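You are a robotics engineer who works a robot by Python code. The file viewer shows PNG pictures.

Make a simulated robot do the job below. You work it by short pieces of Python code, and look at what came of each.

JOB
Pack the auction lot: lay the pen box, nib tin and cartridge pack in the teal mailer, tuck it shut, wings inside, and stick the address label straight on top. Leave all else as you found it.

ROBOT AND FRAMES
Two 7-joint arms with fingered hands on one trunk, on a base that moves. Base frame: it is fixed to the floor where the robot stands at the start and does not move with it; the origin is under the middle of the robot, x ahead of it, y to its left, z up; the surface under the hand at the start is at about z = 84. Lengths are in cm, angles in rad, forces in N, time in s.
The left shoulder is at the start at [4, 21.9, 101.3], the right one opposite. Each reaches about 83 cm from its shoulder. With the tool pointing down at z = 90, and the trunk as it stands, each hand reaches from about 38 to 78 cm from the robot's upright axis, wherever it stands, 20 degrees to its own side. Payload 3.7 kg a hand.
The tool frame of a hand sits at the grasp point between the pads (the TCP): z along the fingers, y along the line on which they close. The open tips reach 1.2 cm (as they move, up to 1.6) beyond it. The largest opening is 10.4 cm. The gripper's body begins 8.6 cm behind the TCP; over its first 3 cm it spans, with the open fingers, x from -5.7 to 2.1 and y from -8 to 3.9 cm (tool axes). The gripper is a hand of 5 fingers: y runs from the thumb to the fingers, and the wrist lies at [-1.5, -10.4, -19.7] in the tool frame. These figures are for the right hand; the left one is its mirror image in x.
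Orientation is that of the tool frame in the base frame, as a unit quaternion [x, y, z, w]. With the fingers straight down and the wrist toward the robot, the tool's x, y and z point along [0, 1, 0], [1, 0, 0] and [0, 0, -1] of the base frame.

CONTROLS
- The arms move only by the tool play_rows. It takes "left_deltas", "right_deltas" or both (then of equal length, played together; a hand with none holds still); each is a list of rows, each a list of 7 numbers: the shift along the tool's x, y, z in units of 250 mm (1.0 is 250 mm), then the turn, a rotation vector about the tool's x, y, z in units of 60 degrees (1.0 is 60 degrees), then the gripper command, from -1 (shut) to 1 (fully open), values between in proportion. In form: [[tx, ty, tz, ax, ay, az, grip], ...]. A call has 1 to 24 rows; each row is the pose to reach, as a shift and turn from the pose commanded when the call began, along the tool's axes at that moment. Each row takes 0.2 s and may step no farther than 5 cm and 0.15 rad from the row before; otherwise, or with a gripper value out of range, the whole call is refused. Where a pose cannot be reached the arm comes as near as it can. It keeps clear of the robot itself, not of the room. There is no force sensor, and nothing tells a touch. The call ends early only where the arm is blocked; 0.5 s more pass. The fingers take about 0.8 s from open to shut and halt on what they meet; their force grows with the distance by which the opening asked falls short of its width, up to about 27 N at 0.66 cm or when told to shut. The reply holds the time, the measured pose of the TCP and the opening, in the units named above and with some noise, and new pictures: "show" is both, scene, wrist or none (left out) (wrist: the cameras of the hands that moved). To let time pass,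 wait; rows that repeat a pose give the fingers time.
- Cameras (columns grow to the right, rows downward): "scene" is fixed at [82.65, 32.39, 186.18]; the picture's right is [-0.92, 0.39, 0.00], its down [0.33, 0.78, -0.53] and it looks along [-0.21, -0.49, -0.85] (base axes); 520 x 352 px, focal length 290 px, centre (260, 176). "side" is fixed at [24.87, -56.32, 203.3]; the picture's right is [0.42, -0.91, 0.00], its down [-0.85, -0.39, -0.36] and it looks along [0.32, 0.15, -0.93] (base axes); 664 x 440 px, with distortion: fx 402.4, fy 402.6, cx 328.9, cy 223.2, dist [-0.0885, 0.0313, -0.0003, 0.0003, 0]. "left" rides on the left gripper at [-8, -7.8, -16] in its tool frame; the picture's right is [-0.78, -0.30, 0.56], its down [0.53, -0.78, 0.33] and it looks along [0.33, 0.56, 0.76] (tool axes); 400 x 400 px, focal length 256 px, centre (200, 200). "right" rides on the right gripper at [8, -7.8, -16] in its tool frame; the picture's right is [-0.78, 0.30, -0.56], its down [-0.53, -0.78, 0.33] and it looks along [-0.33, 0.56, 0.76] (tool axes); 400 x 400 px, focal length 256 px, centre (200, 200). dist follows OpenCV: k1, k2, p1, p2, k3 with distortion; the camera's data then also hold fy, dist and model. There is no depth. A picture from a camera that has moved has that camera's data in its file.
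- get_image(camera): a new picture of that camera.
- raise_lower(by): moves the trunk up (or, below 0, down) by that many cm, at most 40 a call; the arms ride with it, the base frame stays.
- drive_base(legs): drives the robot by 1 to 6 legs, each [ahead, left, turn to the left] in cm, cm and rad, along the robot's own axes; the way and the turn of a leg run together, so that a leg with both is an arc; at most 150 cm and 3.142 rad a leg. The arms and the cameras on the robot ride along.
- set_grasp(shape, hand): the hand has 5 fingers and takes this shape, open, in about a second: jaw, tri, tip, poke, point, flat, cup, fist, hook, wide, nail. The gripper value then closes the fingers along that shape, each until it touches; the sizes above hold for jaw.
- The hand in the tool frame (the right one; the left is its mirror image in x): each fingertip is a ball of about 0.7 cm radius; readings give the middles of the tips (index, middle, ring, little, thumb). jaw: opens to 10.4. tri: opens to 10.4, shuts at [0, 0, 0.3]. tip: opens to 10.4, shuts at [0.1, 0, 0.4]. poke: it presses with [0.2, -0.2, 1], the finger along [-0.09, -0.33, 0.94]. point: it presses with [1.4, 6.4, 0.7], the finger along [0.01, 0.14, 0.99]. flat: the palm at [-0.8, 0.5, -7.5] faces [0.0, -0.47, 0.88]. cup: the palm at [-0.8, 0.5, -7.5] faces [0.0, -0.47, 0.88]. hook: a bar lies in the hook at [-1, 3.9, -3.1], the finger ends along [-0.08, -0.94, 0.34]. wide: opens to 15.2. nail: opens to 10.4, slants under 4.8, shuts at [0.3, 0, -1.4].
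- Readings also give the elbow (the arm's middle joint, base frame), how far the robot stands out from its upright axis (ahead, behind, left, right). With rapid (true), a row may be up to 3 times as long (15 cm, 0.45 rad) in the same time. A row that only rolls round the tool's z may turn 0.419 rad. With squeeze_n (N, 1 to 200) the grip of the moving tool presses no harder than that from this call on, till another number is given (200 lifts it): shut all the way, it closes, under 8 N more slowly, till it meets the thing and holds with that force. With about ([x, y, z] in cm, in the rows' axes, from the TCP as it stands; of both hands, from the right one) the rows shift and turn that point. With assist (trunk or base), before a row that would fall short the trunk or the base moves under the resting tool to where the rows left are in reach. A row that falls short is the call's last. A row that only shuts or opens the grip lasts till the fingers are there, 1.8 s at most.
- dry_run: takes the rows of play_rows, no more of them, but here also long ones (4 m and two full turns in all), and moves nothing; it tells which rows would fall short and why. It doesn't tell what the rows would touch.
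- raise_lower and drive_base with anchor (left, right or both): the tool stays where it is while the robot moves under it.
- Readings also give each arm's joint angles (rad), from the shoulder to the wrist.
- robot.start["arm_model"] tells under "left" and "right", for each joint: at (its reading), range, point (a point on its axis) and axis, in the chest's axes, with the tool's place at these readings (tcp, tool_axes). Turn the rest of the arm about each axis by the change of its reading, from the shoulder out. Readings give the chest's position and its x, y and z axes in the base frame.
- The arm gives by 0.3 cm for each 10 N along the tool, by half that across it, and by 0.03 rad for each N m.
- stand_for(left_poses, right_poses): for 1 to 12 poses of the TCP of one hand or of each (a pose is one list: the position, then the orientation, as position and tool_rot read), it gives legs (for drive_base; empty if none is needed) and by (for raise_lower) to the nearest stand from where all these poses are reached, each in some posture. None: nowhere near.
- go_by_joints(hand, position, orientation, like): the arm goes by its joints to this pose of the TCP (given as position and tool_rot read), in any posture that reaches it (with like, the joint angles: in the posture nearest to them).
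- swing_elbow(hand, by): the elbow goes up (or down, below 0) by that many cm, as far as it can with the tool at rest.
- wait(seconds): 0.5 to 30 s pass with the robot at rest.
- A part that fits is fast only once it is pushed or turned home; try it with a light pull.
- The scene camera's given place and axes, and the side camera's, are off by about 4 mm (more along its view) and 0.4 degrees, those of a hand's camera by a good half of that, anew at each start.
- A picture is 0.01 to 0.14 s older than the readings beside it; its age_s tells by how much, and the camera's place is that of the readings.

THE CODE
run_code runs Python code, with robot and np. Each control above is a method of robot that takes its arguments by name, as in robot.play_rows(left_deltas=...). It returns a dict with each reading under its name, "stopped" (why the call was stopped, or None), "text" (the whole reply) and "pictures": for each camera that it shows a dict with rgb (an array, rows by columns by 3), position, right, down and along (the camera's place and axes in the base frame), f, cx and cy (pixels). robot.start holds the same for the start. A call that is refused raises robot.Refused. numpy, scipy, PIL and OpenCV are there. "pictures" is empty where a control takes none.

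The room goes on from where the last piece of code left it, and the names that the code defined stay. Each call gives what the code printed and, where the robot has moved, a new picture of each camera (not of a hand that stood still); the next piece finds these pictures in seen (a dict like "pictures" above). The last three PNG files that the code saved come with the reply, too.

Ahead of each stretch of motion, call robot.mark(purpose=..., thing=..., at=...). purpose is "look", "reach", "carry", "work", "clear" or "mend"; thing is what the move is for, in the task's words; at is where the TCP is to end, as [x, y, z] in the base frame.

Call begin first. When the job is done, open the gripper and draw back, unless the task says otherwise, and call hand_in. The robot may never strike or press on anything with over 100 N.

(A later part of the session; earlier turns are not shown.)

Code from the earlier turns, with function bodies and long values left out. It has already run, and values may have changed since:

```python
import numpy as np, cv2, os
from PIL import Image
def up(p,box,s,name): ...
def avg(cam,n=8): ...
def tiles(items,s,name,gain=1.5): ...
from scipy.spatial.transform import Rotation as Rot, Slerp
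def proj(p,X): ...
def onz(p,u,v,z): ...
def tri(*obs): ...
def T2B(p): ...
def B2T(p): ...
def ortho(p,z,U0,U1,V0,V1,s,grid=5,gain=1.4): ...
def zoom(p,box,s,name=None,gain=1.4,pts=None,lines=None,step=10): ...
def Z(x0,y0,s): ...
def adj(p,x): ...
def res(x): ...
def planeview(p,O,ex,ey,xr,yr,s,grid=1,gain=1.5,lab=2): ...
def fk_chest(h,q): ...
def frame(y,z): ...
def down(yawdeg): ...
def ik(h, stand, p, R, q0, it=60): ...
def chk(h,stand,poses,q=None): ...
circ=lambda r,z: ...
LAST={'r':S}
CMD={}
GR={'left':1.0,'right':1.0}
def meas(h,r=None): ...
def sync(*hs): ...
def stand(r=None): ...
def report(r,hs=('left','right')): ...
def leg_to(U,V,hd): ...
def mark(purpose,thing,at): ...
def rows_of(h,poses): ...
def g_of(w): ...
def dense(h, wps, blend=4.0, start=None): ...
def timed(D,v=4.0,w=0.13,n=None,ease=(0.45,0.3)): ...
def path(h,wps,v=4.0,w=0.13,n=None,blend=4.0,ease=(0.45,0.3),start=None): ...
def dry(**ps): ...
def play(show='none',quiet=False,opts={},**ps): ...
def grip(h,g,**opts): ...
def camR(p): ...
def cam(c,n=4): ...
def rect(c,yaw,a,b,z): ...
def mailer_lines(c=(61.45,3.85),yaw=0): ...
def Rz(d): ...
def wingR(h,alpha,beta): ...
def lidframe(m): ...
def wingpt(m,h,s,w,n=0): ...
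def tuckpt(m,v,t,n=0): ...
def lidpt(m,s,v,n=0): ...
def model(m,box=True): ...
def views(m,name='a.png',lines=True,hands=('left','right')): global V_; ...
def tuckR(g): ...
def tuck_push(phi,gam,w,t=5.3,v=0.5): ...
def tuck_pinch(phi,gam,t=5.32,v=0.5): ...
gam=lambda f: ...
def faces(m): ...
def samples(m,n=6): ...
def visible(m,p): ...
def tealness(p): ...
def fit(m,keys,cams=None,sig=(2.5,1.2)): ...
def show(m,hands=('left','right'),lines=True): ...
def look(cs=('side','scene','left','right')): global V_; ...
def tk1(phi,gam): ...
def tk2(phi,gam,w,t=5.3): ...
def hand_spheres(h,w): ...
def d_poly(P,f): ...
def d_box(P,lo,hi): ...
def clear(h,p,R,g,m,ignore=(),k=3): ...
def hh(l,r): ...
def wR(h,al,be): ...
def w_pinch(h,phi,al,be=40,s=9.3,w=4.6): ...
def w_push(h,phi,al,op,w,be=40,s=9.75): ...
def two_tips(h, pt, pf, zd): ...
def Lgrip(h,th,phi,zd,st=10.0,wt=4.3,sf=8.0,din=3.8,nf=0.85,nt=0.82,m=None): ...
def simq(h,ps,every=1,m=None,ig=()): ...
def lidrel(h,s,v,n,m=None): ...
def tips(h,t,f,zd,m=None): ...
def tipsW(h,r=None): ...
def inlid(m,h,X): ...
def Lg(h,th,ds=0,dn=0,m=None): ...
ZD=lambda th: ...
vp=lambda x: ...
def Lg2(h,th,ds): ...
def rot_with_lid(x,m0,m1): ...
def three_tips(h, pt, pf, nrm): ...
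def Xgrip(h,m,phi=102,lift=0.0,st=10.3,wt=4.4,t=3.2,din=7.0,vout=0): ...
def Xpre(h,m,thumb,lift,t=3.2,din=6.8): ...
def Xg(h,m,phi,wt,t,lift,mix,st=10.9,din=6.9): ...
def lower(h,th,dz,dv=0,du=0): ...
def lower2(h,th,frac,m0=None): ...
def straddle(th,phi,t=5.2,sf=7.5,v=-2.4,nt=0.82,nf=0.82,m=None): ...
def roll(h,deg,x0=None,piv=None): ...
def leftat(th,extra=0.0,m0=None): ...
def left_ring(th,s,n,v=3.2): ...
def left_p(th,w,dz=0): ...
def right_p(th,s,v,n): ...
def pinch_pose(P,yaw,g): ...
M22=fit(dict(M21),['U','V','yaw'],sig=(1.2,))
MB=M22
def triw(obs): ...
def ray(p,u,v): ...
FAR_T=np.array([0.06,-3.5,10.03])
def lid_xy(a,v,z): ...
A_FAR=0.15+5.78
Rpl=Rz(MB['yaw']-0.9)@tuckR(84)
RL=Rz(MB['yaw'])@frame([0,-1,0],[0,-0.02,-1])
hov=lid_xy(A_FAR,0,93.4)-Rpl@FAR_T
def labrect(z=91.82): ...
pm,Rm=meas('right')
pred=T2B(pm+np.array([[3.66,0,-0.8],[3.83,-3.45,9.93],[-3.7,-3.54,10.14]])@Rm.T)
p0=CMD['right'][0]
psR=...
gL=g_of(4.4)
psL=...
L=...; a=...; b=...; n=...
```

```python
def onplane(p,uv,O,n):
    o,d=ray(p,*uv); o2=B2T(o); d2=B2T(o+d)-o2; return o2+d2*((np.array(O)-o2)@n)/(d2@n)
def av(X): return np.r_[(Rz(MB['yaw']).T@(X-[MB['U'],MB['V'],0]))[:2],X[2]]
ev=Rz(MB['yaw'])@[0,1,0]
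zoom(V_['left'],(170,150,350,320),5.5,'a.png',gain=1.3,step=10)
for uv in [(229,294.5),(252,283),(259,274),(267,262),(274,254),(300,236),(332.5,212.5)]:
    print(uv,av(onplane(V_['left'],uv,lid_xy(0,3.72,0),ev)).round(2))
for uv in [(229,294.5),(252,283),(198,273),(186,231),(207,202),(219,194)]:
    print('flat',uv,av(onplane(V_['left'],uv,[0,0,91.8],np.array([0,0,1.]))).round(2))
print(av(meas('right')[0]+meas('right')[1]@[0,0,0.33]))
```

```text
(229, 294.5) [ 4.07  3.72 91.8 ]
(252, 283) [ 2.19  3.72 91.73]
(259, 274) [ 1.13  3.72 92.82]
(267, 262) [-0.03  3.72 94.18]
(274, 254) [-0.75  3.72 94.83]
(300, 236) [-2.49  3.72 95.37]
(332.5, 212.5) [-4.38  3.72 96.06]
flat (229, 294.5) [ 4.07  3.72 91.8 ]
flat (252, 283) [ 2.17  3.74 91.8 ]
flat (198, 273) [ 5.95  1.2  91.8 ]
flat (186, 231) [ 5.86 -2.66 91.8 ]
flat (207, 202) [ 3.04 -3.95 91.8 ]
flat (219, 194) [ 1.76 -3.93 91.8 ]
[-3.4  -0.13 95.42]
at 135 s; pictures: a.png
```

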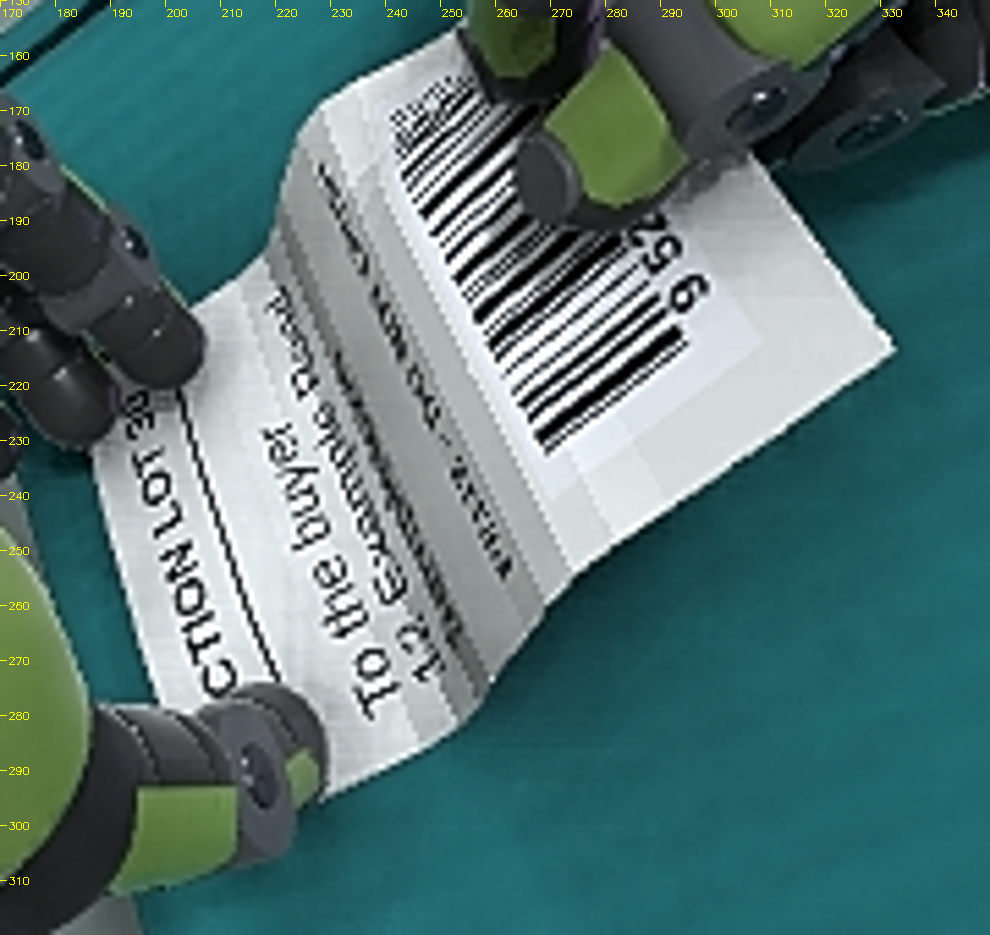

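```python
pm,Rm=meas('right'); pc,Rc_=CMD['right']
PN=np.array([0,0,0.33]); off=(pc+Rc_@PN)
def pin(al,be): al,be=np.radians([al,be]); return np.array([2.05-3.85*np.cos(al)-2.87*np.cos(be),91.8+3.85*np.sin(al)+2.87*np.sin(be)])
b0=pin(45,18.6); ea=Rz(MB['yaw'])@[1,0,0]
psR=[]
for f in (0.12,0.36,0.62,0.85,1.0):
    b=pin(45+(2-45)*f,18.6+(40-18.6)*f)-b0; R=Rz(MB['yaw']-0.9)@tuckR(84-22*f)
    psR.append((off+ea*b[0]+[0,0,b[1]]-R@PN,R,-1))
pe,Re,_=psR[-1]
psR2=[(pe+Re@[0,dy,-dz],Re,g_of(w)) for dy,dz,w in [(0.2,0.0,1.0),(0.45,0.1,1.3),(0.6,0.9,1.5),(0.7,2.2,1.8),(0.7,3.6,2.0),(0.7,4.3,2.0)]]
lft=(*CMD['left'],GR['left'])
for x in psR+psR2: print(x[0].round(2),clear('right',*x,MB,k=3),'hh %.1f'%hh(lft,x))
if dry(right=psR+psR2):
    mark('carry','address label: lay the rest of it down',pe)
    play(right=psR)
    look(('left',)); A=zoom(V_['left'],(140,80,400,340),3.3,gain=1.3,lines=[labrect(91.78)],step=20)
    Image.fromarray(A).save('a.png')
```

```text
[58.58  5.46 95.36] thumb/wallF 0.5 thumb/flap 0.6 thumb/lid 0.6 hh 5.6
[58.29  5.46 95.06] thumb/wallF 0.7 thumb/flap 0.8 thumb/lid 0.8 hh 5.8
[58.13  5.46 94.64] thumb/wallF 0.7 thumb/lid 0.8 thumb/flap 0.8 hh 6.0
[58.13  5.46 94.23] thumb/lid 0.6 thumb/flap 0.6 thumb/wallF 0.6 hh 6.1
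[58.2   5.46 93.94] thumb/lid 0.5 thumb/flap 0.5 thumb/wallF 0.5 hh 6.0
[58.29  5.46 94.12] thumb/wallF 0.3 thumb/lid 0.3 thumb/flap 0.3 hh 5.6
[58.32  5.46 94.39] thumb/wallF 0.4 thumb/lid 0.4 thumb/flap 0.4 hh 5.4
[57.68  5.47 94.89] thumb/wallF 0.9 thumb/lid 0.9 thumb_tip/lid 1.0 hh 5.8
[56.58  5.5  95.59] thumb/wallF 1.5 thumb_tip/lid 1.5 thumb/flap 1.6 hh 6.6
[55.35  5.53 96.25] thumb_tip/wallF 2.1 thumb_tip/flap 2.2 thumb_tip/lid 2.2 hh 7.5
[54.73  5.55 96.58] thumb_tip/wallF 2.5 thumb_tip/flap 2.7 thumb_tip/lid 2.7 hh 8.0
11 rows; every row is in reach
t 136.3 stopped None stand [ 12.7   3.3   0.2 117.3]
  right [58.12  5.28 94.06] dp [-0.07 -0.18  0.12] da 0.5 w 0.0 elbow [ 26. -22.  87.] q [ 0.29  0.18 -1.17  1.94 -1.3  -1.25  1.31]
at 136 s; pictures: scene, right, side, a.png
```

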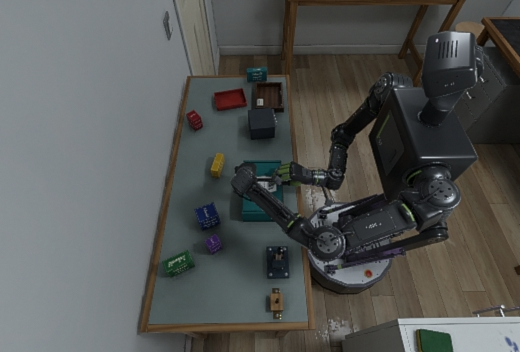

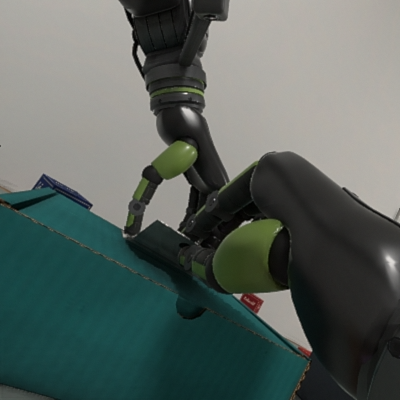

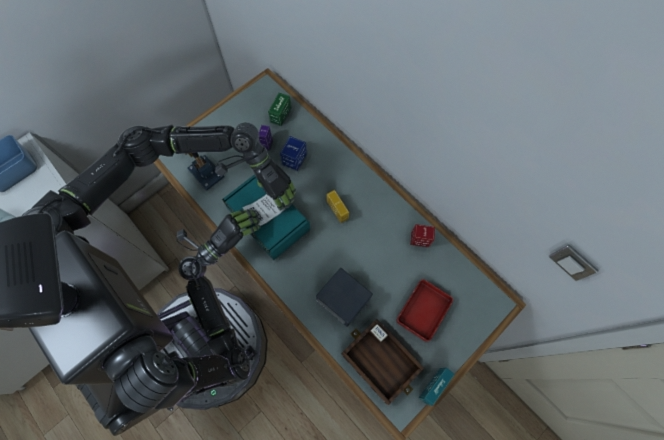

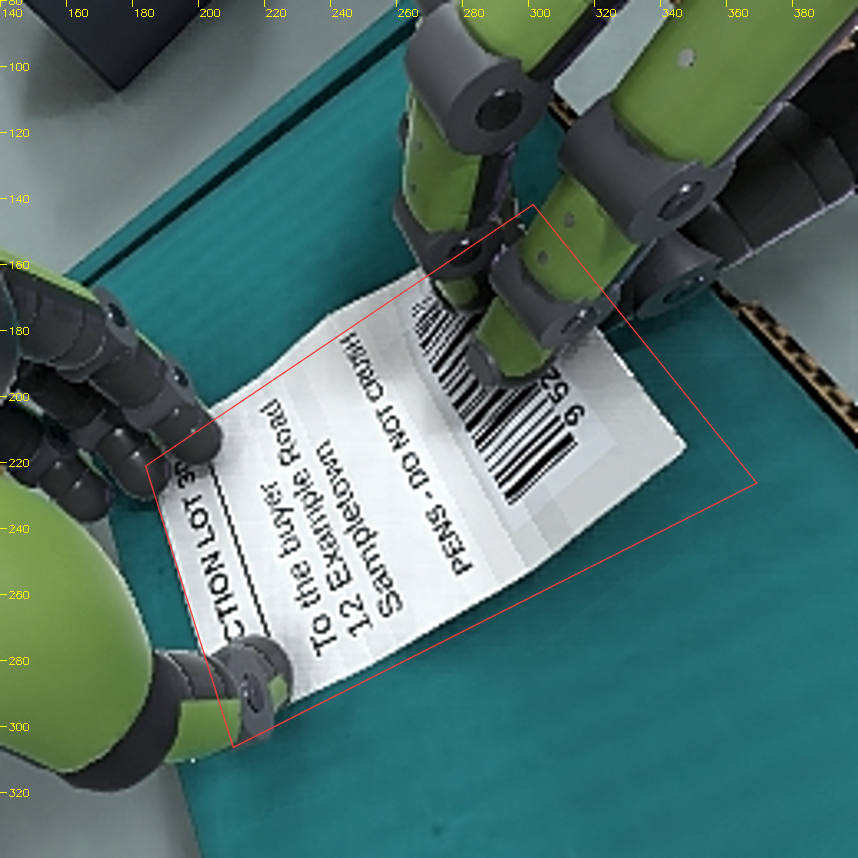

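```python
mark('clear','address label',psR2[-1][0])
play(right=psR2)
look()
L=[labrect(91.75)]
a=zoom(V_['side'],(215,155,325,265),7,gain=1.5,lines=L,step=10); b=zoom(V_['scene'],(230,145,310,225),770/80,gain=1.7,lines=L,step=10); n=min(len(a),len(b))
Image.fromarray(np.hstack([a[:n],b[:n]])).save('a.png')
Image.fromarray(np.hstack([zoom(V_['left'],(140,80,400,340),3.3,gain=1.3,lines=L,step=20),zoom(V_['right'],(20,140,280,400),3.3,gain=1.8,step=20)])).save('b.png')
```

```text
t 138.7 stopped None stand [ 12.5   3.2   0.2 117.2]
  right [54.77  5.5  96.62] dp [ 0.05 -0.05  0.04] da 0.3 w 2.07 elbow [ 25. -22.  87.] q [ 0.25  0.17 -1.2   2.06 -1.31 -1.31  1.19]
at 139 s; pictures: scene, right, side, a.png, b.png
```

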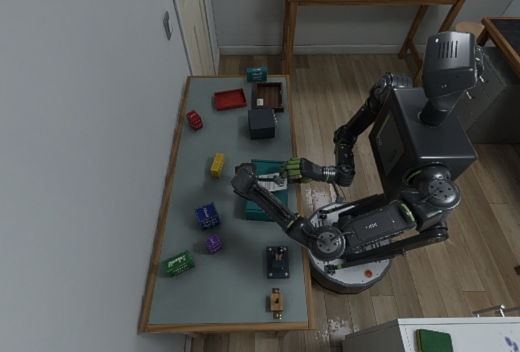

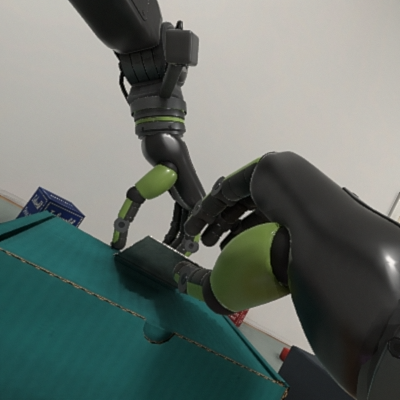

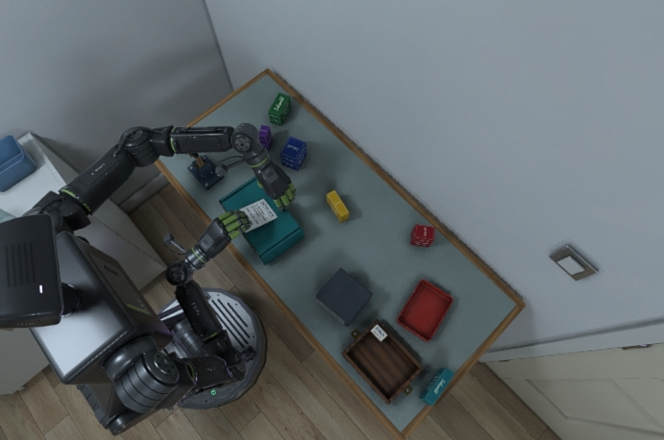

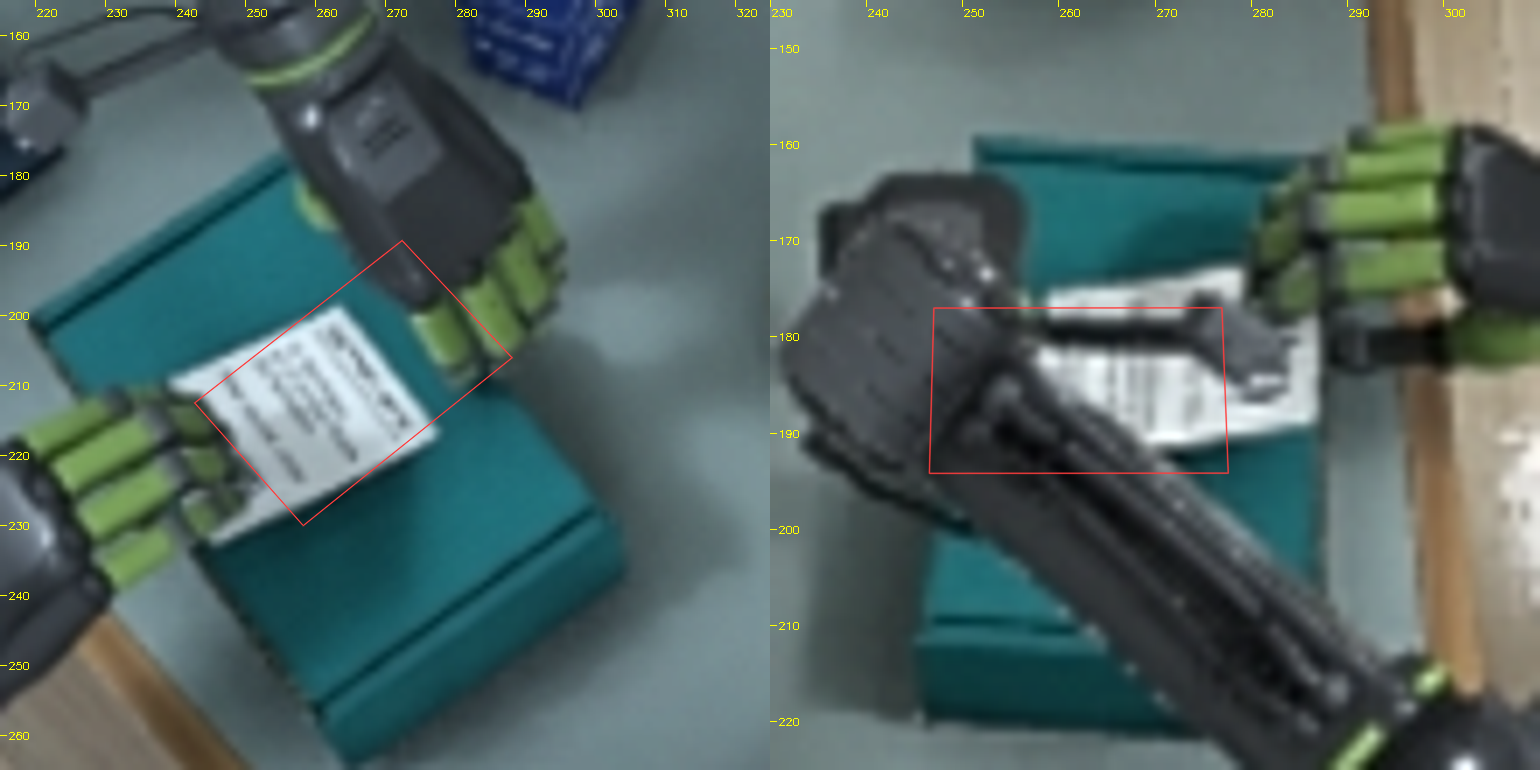

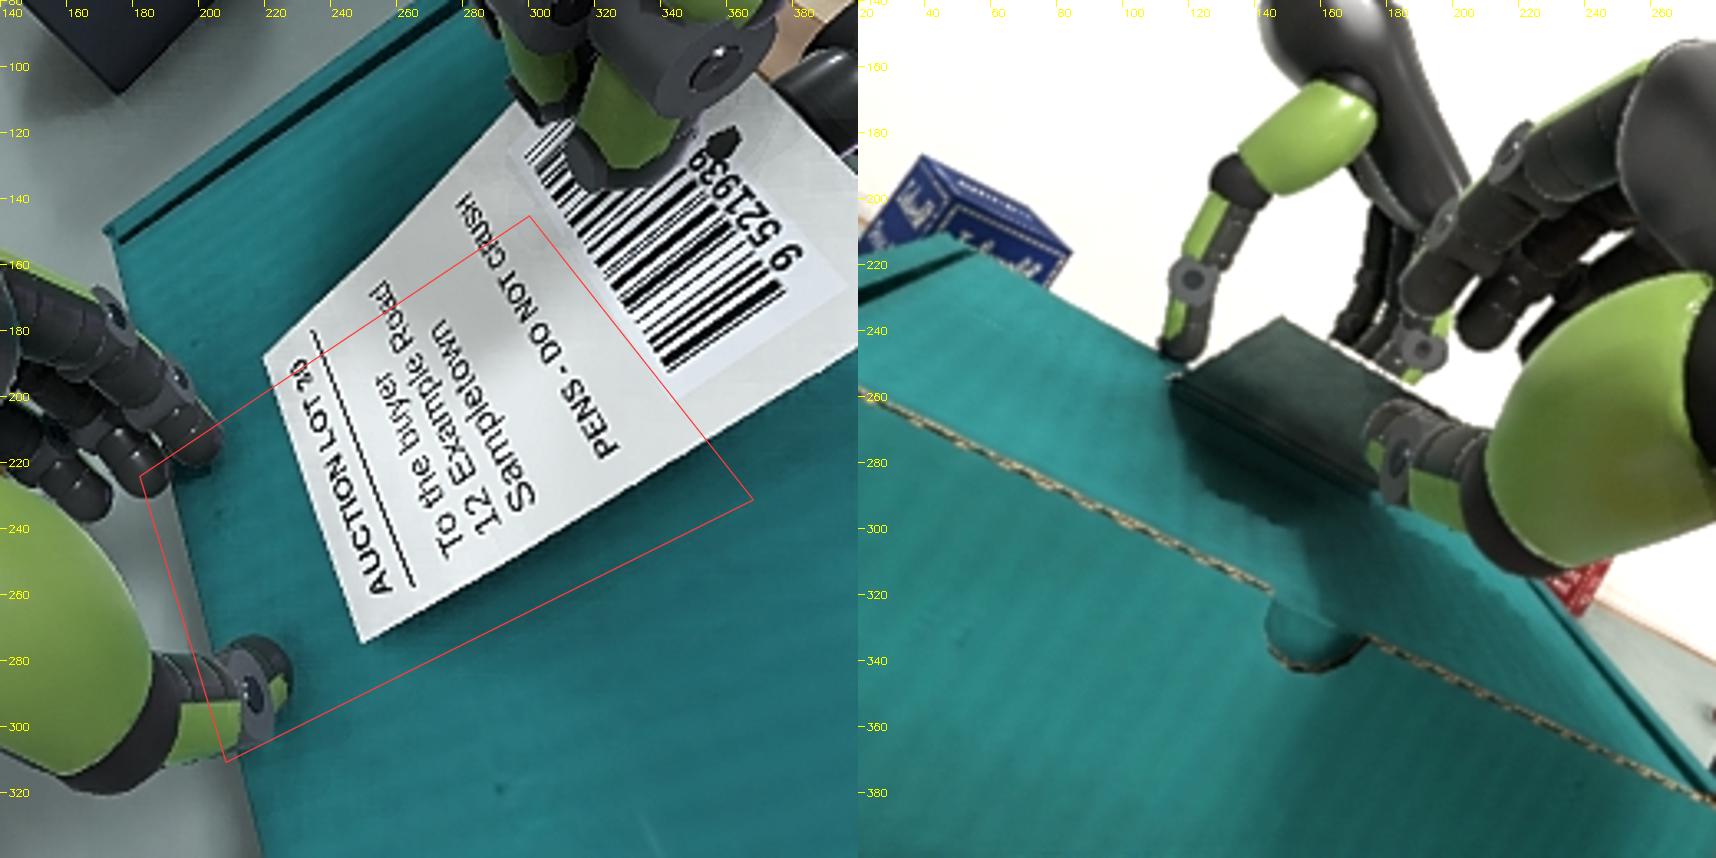

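```python
r=LAST['r']
print(r['right_fingertips']); print(r['left_fingertips']); print(meas('left')[0],CMD['left'][0]); print(np.round(tipsW('right'),2)); print(np.round(tipsW('left'),2))
M23=fit(dict(MB,U=60.3,V=5.4,yaw=-4),['U','V','yaw'])
show(M23)
Image.fromarray(np.hstack([zoom(V_['left'],(300,70,400,170),8,gain=1.4,step=10),zoom(V_['right'],(140,220,240,320),8,gain=3.0,step=10)])).save('c.png')
```

```text
[[0.63, 1.67, 0.4], [-1.12, 1.74, 0.4], [-2.78, 1.79, 0.02], [-4.22, 1.94, -1.23], [0.02, -1.76, 0.23]]
[[-0.65, 2.93, 0.26], [1.1, 2.89, 0.47], [2.67, 2.98, 0.11], [4.25, 3.17, -1.22], [-0.05, -2.91, 0.27]]
[66.65  5.15 92.92] [66.67  5.44 92.5 ]
[[55.93  6.11 97.91]
 [55.92  4.36 97.97]
 [55.58  2.7  98.19]
 [54.51  1.28 98.91]
 [54.15  5.53 94.96]]
[[65.97  2.22 92.71]
 [67.72  2.24 92.5 ]
 [69.29  2.14 92.85]
 [70.88  1.96 94.18]
 [66.63  8.05 92.6 ]]
{'U': 60.33, 'V': 4.99, 'yaw': -5.34, 'th': 0.0, 'wl': 88.73, 'wr': 89.56, 'tk': 90.0} -42.9
at 139 s; pictures: a.png, b.png, c.png
```

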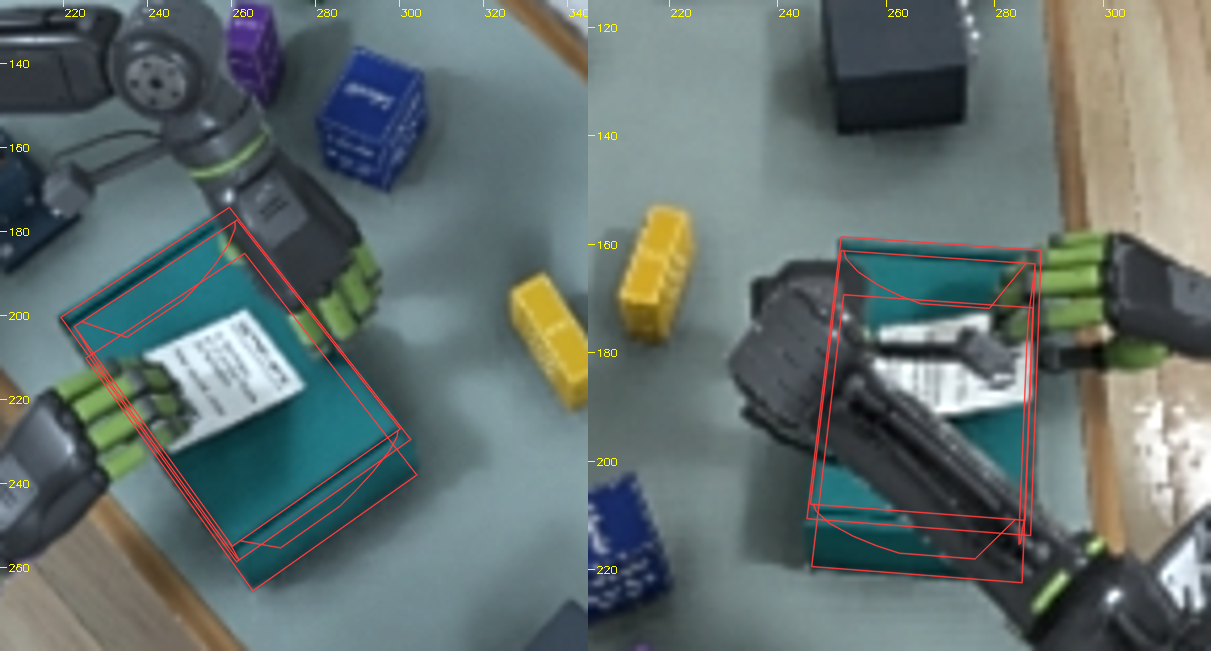

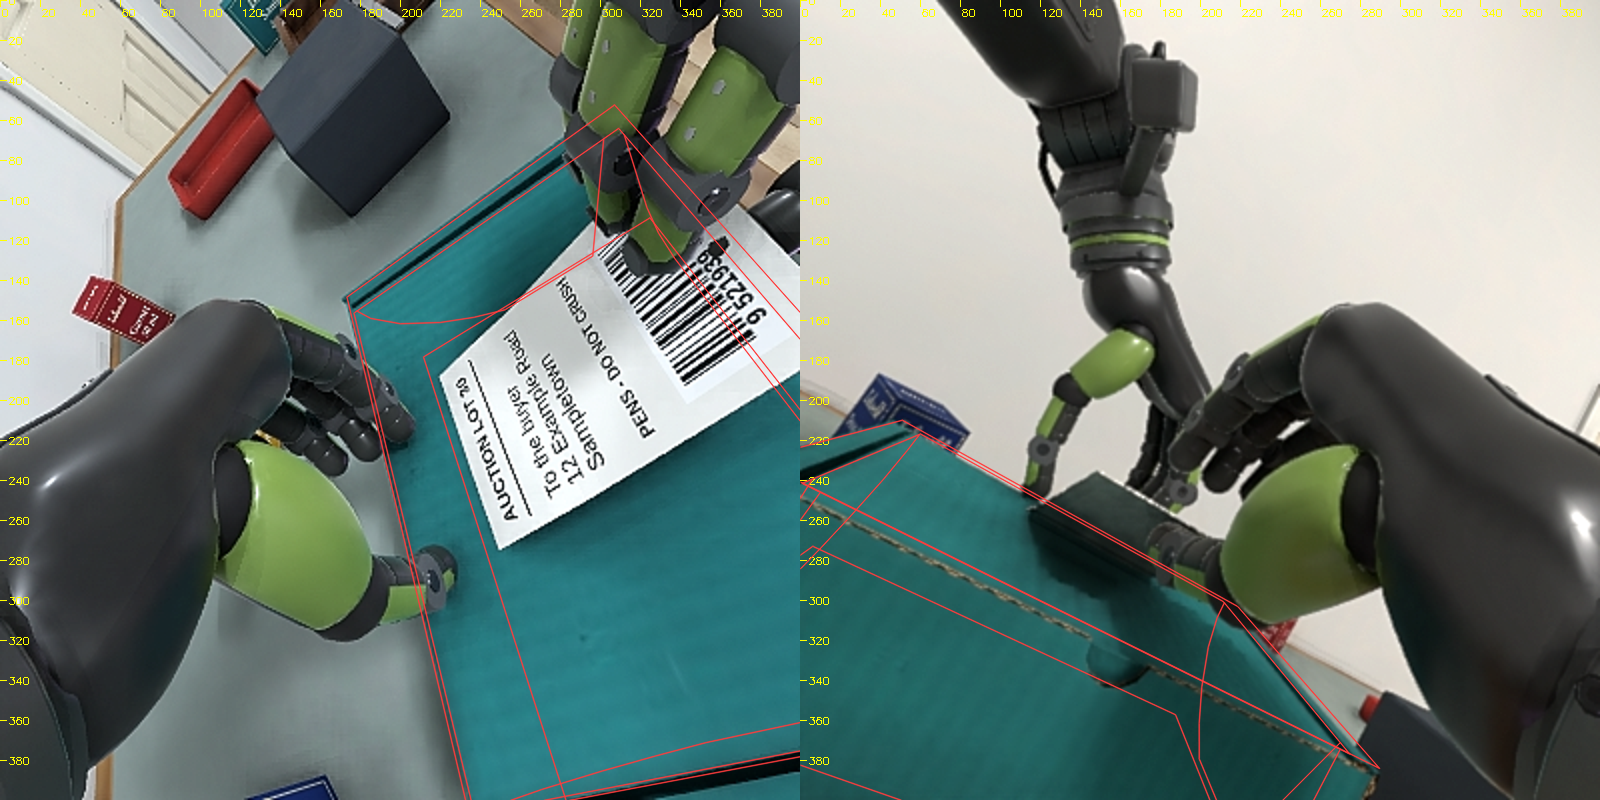

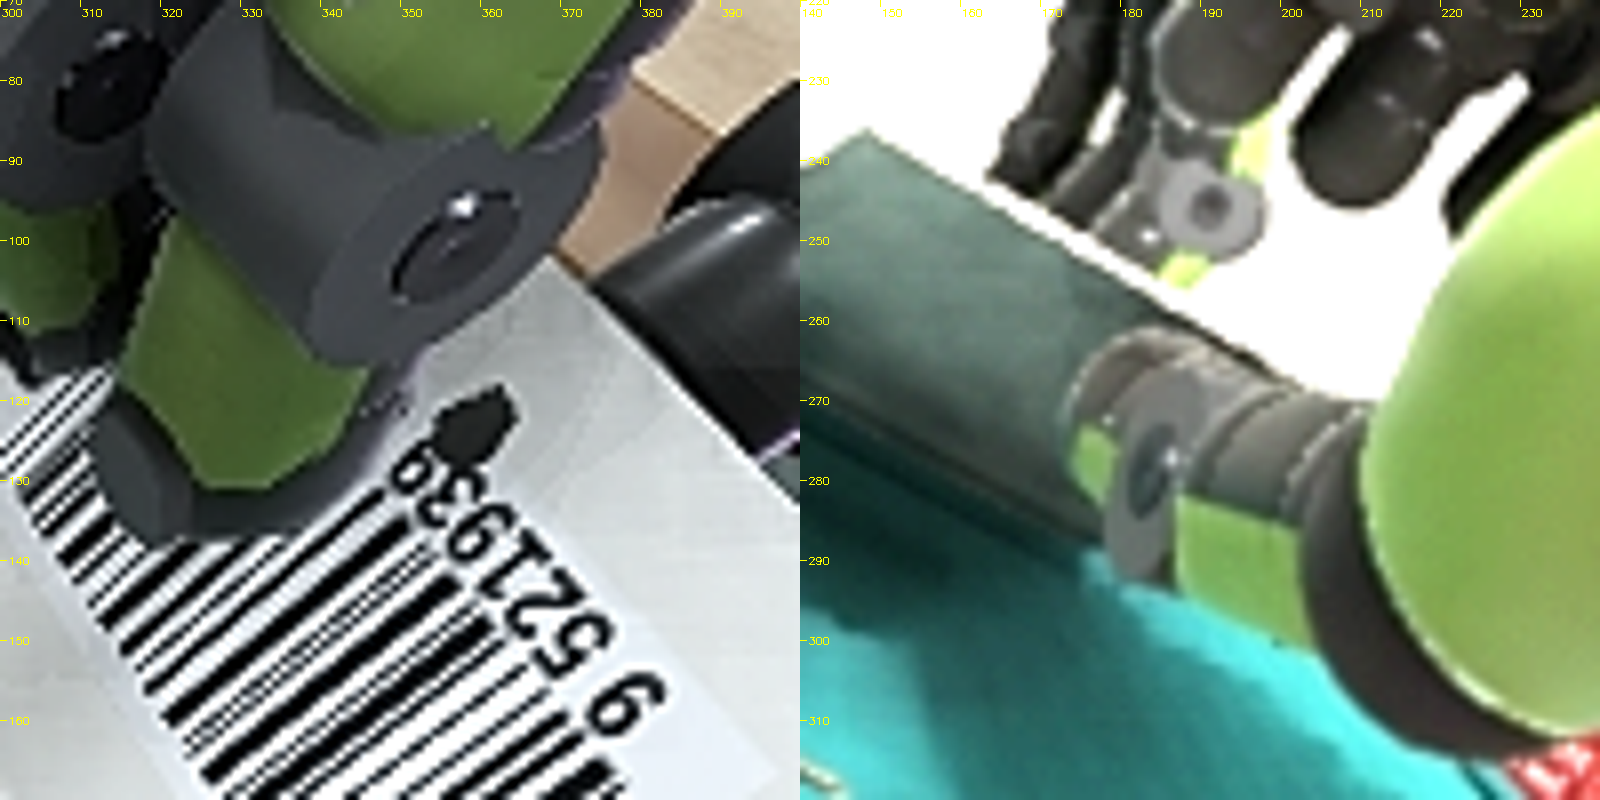

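```python
MB=M23
for k,o in {'BL':dict(left=(249.5,274.7),side=(263.5,198.5)),'BR':dict(left=(219.7,187.5),side=(277.7,217)),'FL':dict(right=(148.5,236.3),scene=(287,189)),'FR':dict(left=(368.5,101.5),side=(240.5,234))}.items():
    X,e=triw(o); print(k,X.round(2),av(X).round(2),e)
ev0=Rz(-1.0)@[0,1,0]
XL=triw(dict(left=(249.5,274.7),side=(263.5,198.5)))[0]
print('left edge')
for uv in [(249.5,274.7),(275,260),(300,245.5),(325,231),(353,213),(375,200),(399,185.5)]: print(uv,onplane(V_['left'],uv,XL,ev0).round(2))
for uv in [(148.5,236.3),(130,245),(115,255)]: print('R',uv,onplane(V_['right'],uv,XL,ev0).round(2))
print('spot',onplane(V_['left'],(359,123),tipsW('right')[4],ev0).round(2),tipsW('right')[4].round(2))
Image.fromarray(np.hstack([zoom(V_['left'],(200,90,400,290),4.4,gain=1.3,step=10),zoom(V_['right'],(100,215,220,335),880/120,gain=3.0,step=10)[:880]])).save('c.png')
print(LAST['r']['text'])
```

```text
BL [64.34  8.3  92.17] [ 3.68  3.67 92.17] [-0.01  0.01 -0.02  0.03]
BR [63.71  0.77 92.06] [ 3.75 -3.89 92.06] [ 0.   -0.    0.01 -0.01]
FL [53.69  9.29 95.91] [-7.01  3.67 95.91] [-0.03 -0.    0.02 -0.1 ]
FR [52.59  3.11 93.7 ] [-7.54 -2.59 93.7 ] [ 0.14 -0.04  0.64 -0.19]
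left edge
(249.5, 274.7) [64.33  8.3  92.17]
(275, 260) [62.26  8.33 92.48]
(300, 245.5) [60.43  8.36 92.77]
(325, 231) [58.78  8.39 93.03]
(353, 213) [57.09  8.42 93.56]
(375, 200) [55.91  8.44 93.77]
(399, 185.5) [54.73  8.46 94.02]
R (148.5, 236.3) [56.77  8.43 95.63]
R (130, 245) [60.64  8.36 93.81]
R (115, 255) [64.02  8.3  91.72]
spot [54.58  5.53 96.17] [54.15  5.53 94.96]
time: 138.7
left_position: [63.55, -20.75, 92.92]
left_tool_rot: [0.98, -0.2, -0.003, 0.008]
left_grip_width: 4.35
left_shape: jaw
left_fingertips: [[-0.65, 2.93, 0.26], [1.1, 2.89, 0.47], [2.67, 2.98, 0.11], [4.25, 3.17, -1.22], [-0.05, -2.91, 0.27]]
left_joint angles: [1.332, 0.37, -1.3, 1.185, 1.794, -1.204, -0.883]
left_elbow: [55.67, 14.67, 110.44]
right_position: [52.71, -15.88, 96.62]
right_tool_rot: [0.718, 0.469, 0.282, 0.431]
right_grip_width: 2.07
right_shape: jaw
right_fingertips: [[0.63, 1.67, 0.4], [-1.12, 1.74, 0.4], [-2.78, 1.79, 0.02], [-4.22, 1.94, -1.23], [0.02, -1.76, 0.23]]
right_joint angles: [0.251, 0.169, -1.204, 2.065, -1.307, -1.306, 1.187]
right_elbow: [14.41, -30.14, 86.87]
right joints allow a turn about the tool's z of: [0.698, -4.712]
trunk travel left (down, up): [-41.0, 6.1]
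robot x, y, heading: [12.41, -2.18, -0.388]
stands out: [61.0, 33.8, 39.2, 32.5]
chest position: [12.78, -1.79, 117.17]
chest axes: [[0.9252, -0.3795, -0.0011], [0.3795, 0.9252, -0.0002], [0.0011, -0.0002, 1.0]]
at 139 s; pictures: c.png
```

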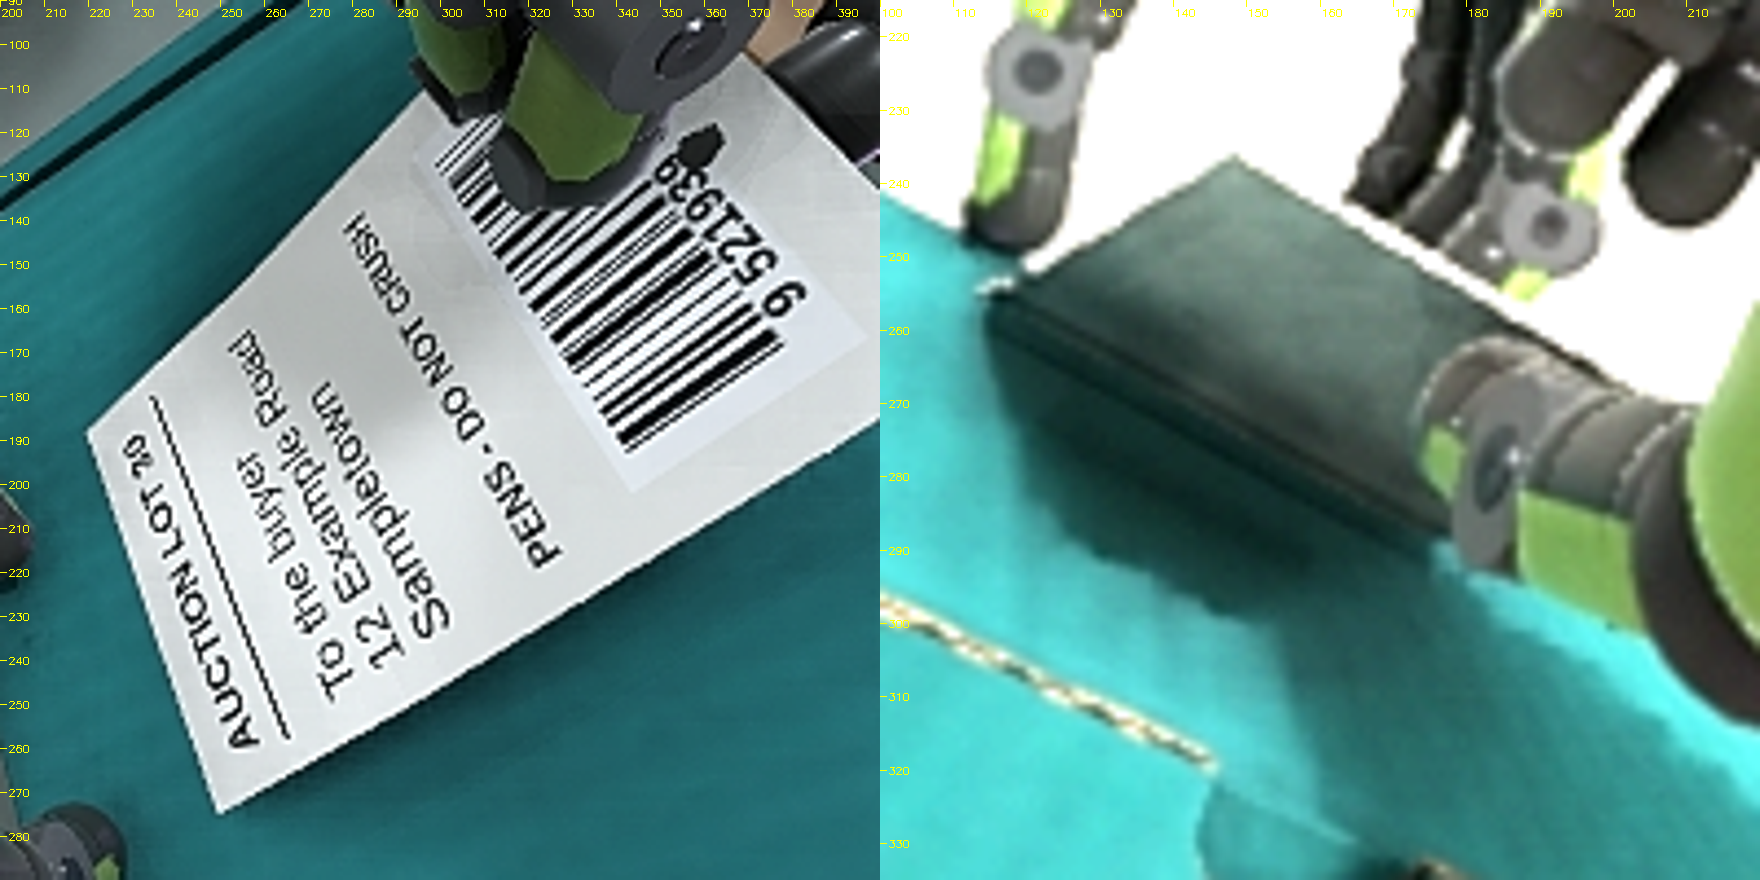

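```python
O=np.array([M22['U'],M22['V'],0])+Rz(M22['yaw'])@[0,3.6,0]; e_=Rz(M22['yaw'])@[0,1,0]
A=[onplane(V_['left'],uv,O,e_) for uv in [(252,281),(303.6,250.6),(347.9,215.2)]]
print('before',np.round(A,2),[round(np.degrees(np.arctan2(b[2]-a[2],a[0]-b[0])),1) for a,b in zip(A[:-1],A[1:])],[round(np.linalg.norm(a-b),2) for a,b in zip(A[:-1],A[1:])])
O=lid_xy(0,3.67,0); e_=Rz(MB['yaw'])@[0,1,0]
# trace the left edge in the left picture
img=V_['left']['rgb'].astype(float); red=img[...,0]
pts=[]
for u in range(254,400,12):
    v0=int(274.7+(u-249.5)*(185.5-274.7)/(399-249.5)); col=red[v0-7:v0+8,u]; th=(col[:3].mean()+col[-3:].mean())/2
    k=np.where(col>th)[0].max(); vv=v0-7+k+(col[k]-th)/(col[k]-col[k+1])+0.5
    pts.append(av(onplane(V_['left'],(u+.5,vv),O,e_)))
pts=np.array(pts); print(pts[:,[0,2]].round(2).tolist()); print(np.degrees(np.arctan2(np.diff(pts[:,2]),-np.diff(pts[:,0]))).round(0))
for uv in [(148.5,236.3),(138,241.5),(128,247),(120,251.5),(113,254.5)]: print('R',uv,av(onplane(V_['right'],uv,O,e_)).round(2))
print(av(tipsW('right')[4]).round(2))
```

```text
before [[64.12  8.92 92.82]
 [60.32  8.95 93.55]
 [57.5   8.98 95.35]] [np.float64(10.8), np.float64(32.7)] [np.float64(3.87), np.float64(3.35)]
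[[3.3, 92.14], [2.22, 92.6], [1.27, 92.94], [0.36, 93.32], [-0.48, 93.66], [-1.27, 94.03], [-2.0, 94.4], [-2.67, 94.7], [-3.3, 95.03], [-3.88, 95.3], [-4.43, 95.55], [-4.93, 95.78], [-5.41, 96.02]]
[23. 19. 23. 22. 25. 27. 24. 27. 25. 24. 24. 27.]
R (148.5, 236.3) [-7.07  3.67 95.92]
R (138, 241.5) [-4.6   3.67 95.  ]
R (128, 247) [-1.71  3.67 93.85]
R (120, 251.5) [ 1.23  3.67 92.66]
R (113, 254.5) [ 4.98  3.67 91.32]
[-6.21 -0.03 94.96]
at 139 s; pictures: none, as the robot has not moved
```

```python
ea=Rz(MB['yaw'])@[1,0,0]
pc,Rc_=CMD['right']; gR=GR['right']
psR=[(pc+ea*da+[0,0,dz],Rc_,gR) for da,dz in [(0,0),(0.1,0),(0.5,-0.15),(1.0,-0.5),(1.35,-1.0),(1.48,-1.45),(1.5,-1.62)]]
pl=CMD['left'][0]; RL2=Rz(MB['yaw'])@frame([0,-1,0],[0,-0.02,-1]); tgt=lid_xy(4.1,0,95.6)
from scipy.spatial.transform import Slerp
sl=Slerp([0,1],Rot.from_matrix([RL,RL2]))
psL=[(np.r_[(pl+(tgt-pl)*f)[:2],z],sl(f).as_matrix(),gL) for f,z in [(0,93.2),(0.03,94.3),(0.25,95.2),(0.55,95.6),(0.85,95.6),(1,95.6),(1,95.6)]]
print([round(hh(l,r),1) for l,r in zip(psL,psR)], clear('right',*psR[-1],MB))
if dry(left=psL,right=psR):
    mark('mend','address label: back to the middle of the lid',psR[-1][0])
    play(left=psL,right=psR)
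    look()
    L=[labrect(91.8),rect((MB['U'],MB['V']),MB['yaw'],14.8,23.1,91.8)]
    a=zoom(V_['side'],(210,160,320,270),7,gain=1.5,lines=L,step=10); b=zoom(V_['scene'],(235,145,315,225),770/80,gain=1.7,lines=L,step=10); n=min(len(a),len(b))
    Image.fromarray(np.hstack([a[:n],b[:n]])).save('a.png')
    Image.fromarray(np.hstack([zoom(V_['left'],(140,80,400,340),3.3,gain=1.3,lines=L,step=20),zoom(V_['right'],(60,170,260,370),858/200,gain=2.2,step=20)[:858]])).save('b.png')
```

```text
[np.float64(8.2), np.float64(8.4), np.float64(7.7), np.float64(6.6), np.float64(5.6), np.float64(5.2), np.float64(5.2)] thumb/wallF 0.7 thumb/lid 0.7 thumb/flap 0.7
7 rows; every row is in reach
t 141.1 stopped None stand [ 12.6   3.1   0.2 117.3]
  left [64.51  4.52 95.57] dp [ 0.09 -0.08 -0.03] da 0.3 w 4.32 elbow [ 46.  35. 112.] q [ 1.36  0.38 -1.27  1.26  1.82 -1.27 -0.87]
  right [56.33  5.4  94.8 ] dp [ 0.11 -0.01 -0.16] da 0.3 w 2.08 elbow [ 26. -23.  87.] q [ 0.27  0.19 -1.2   2.   -1.3  -1.29  1.26]
at 141 s; pictures: scene, right, left, side, a.png, b.png
```

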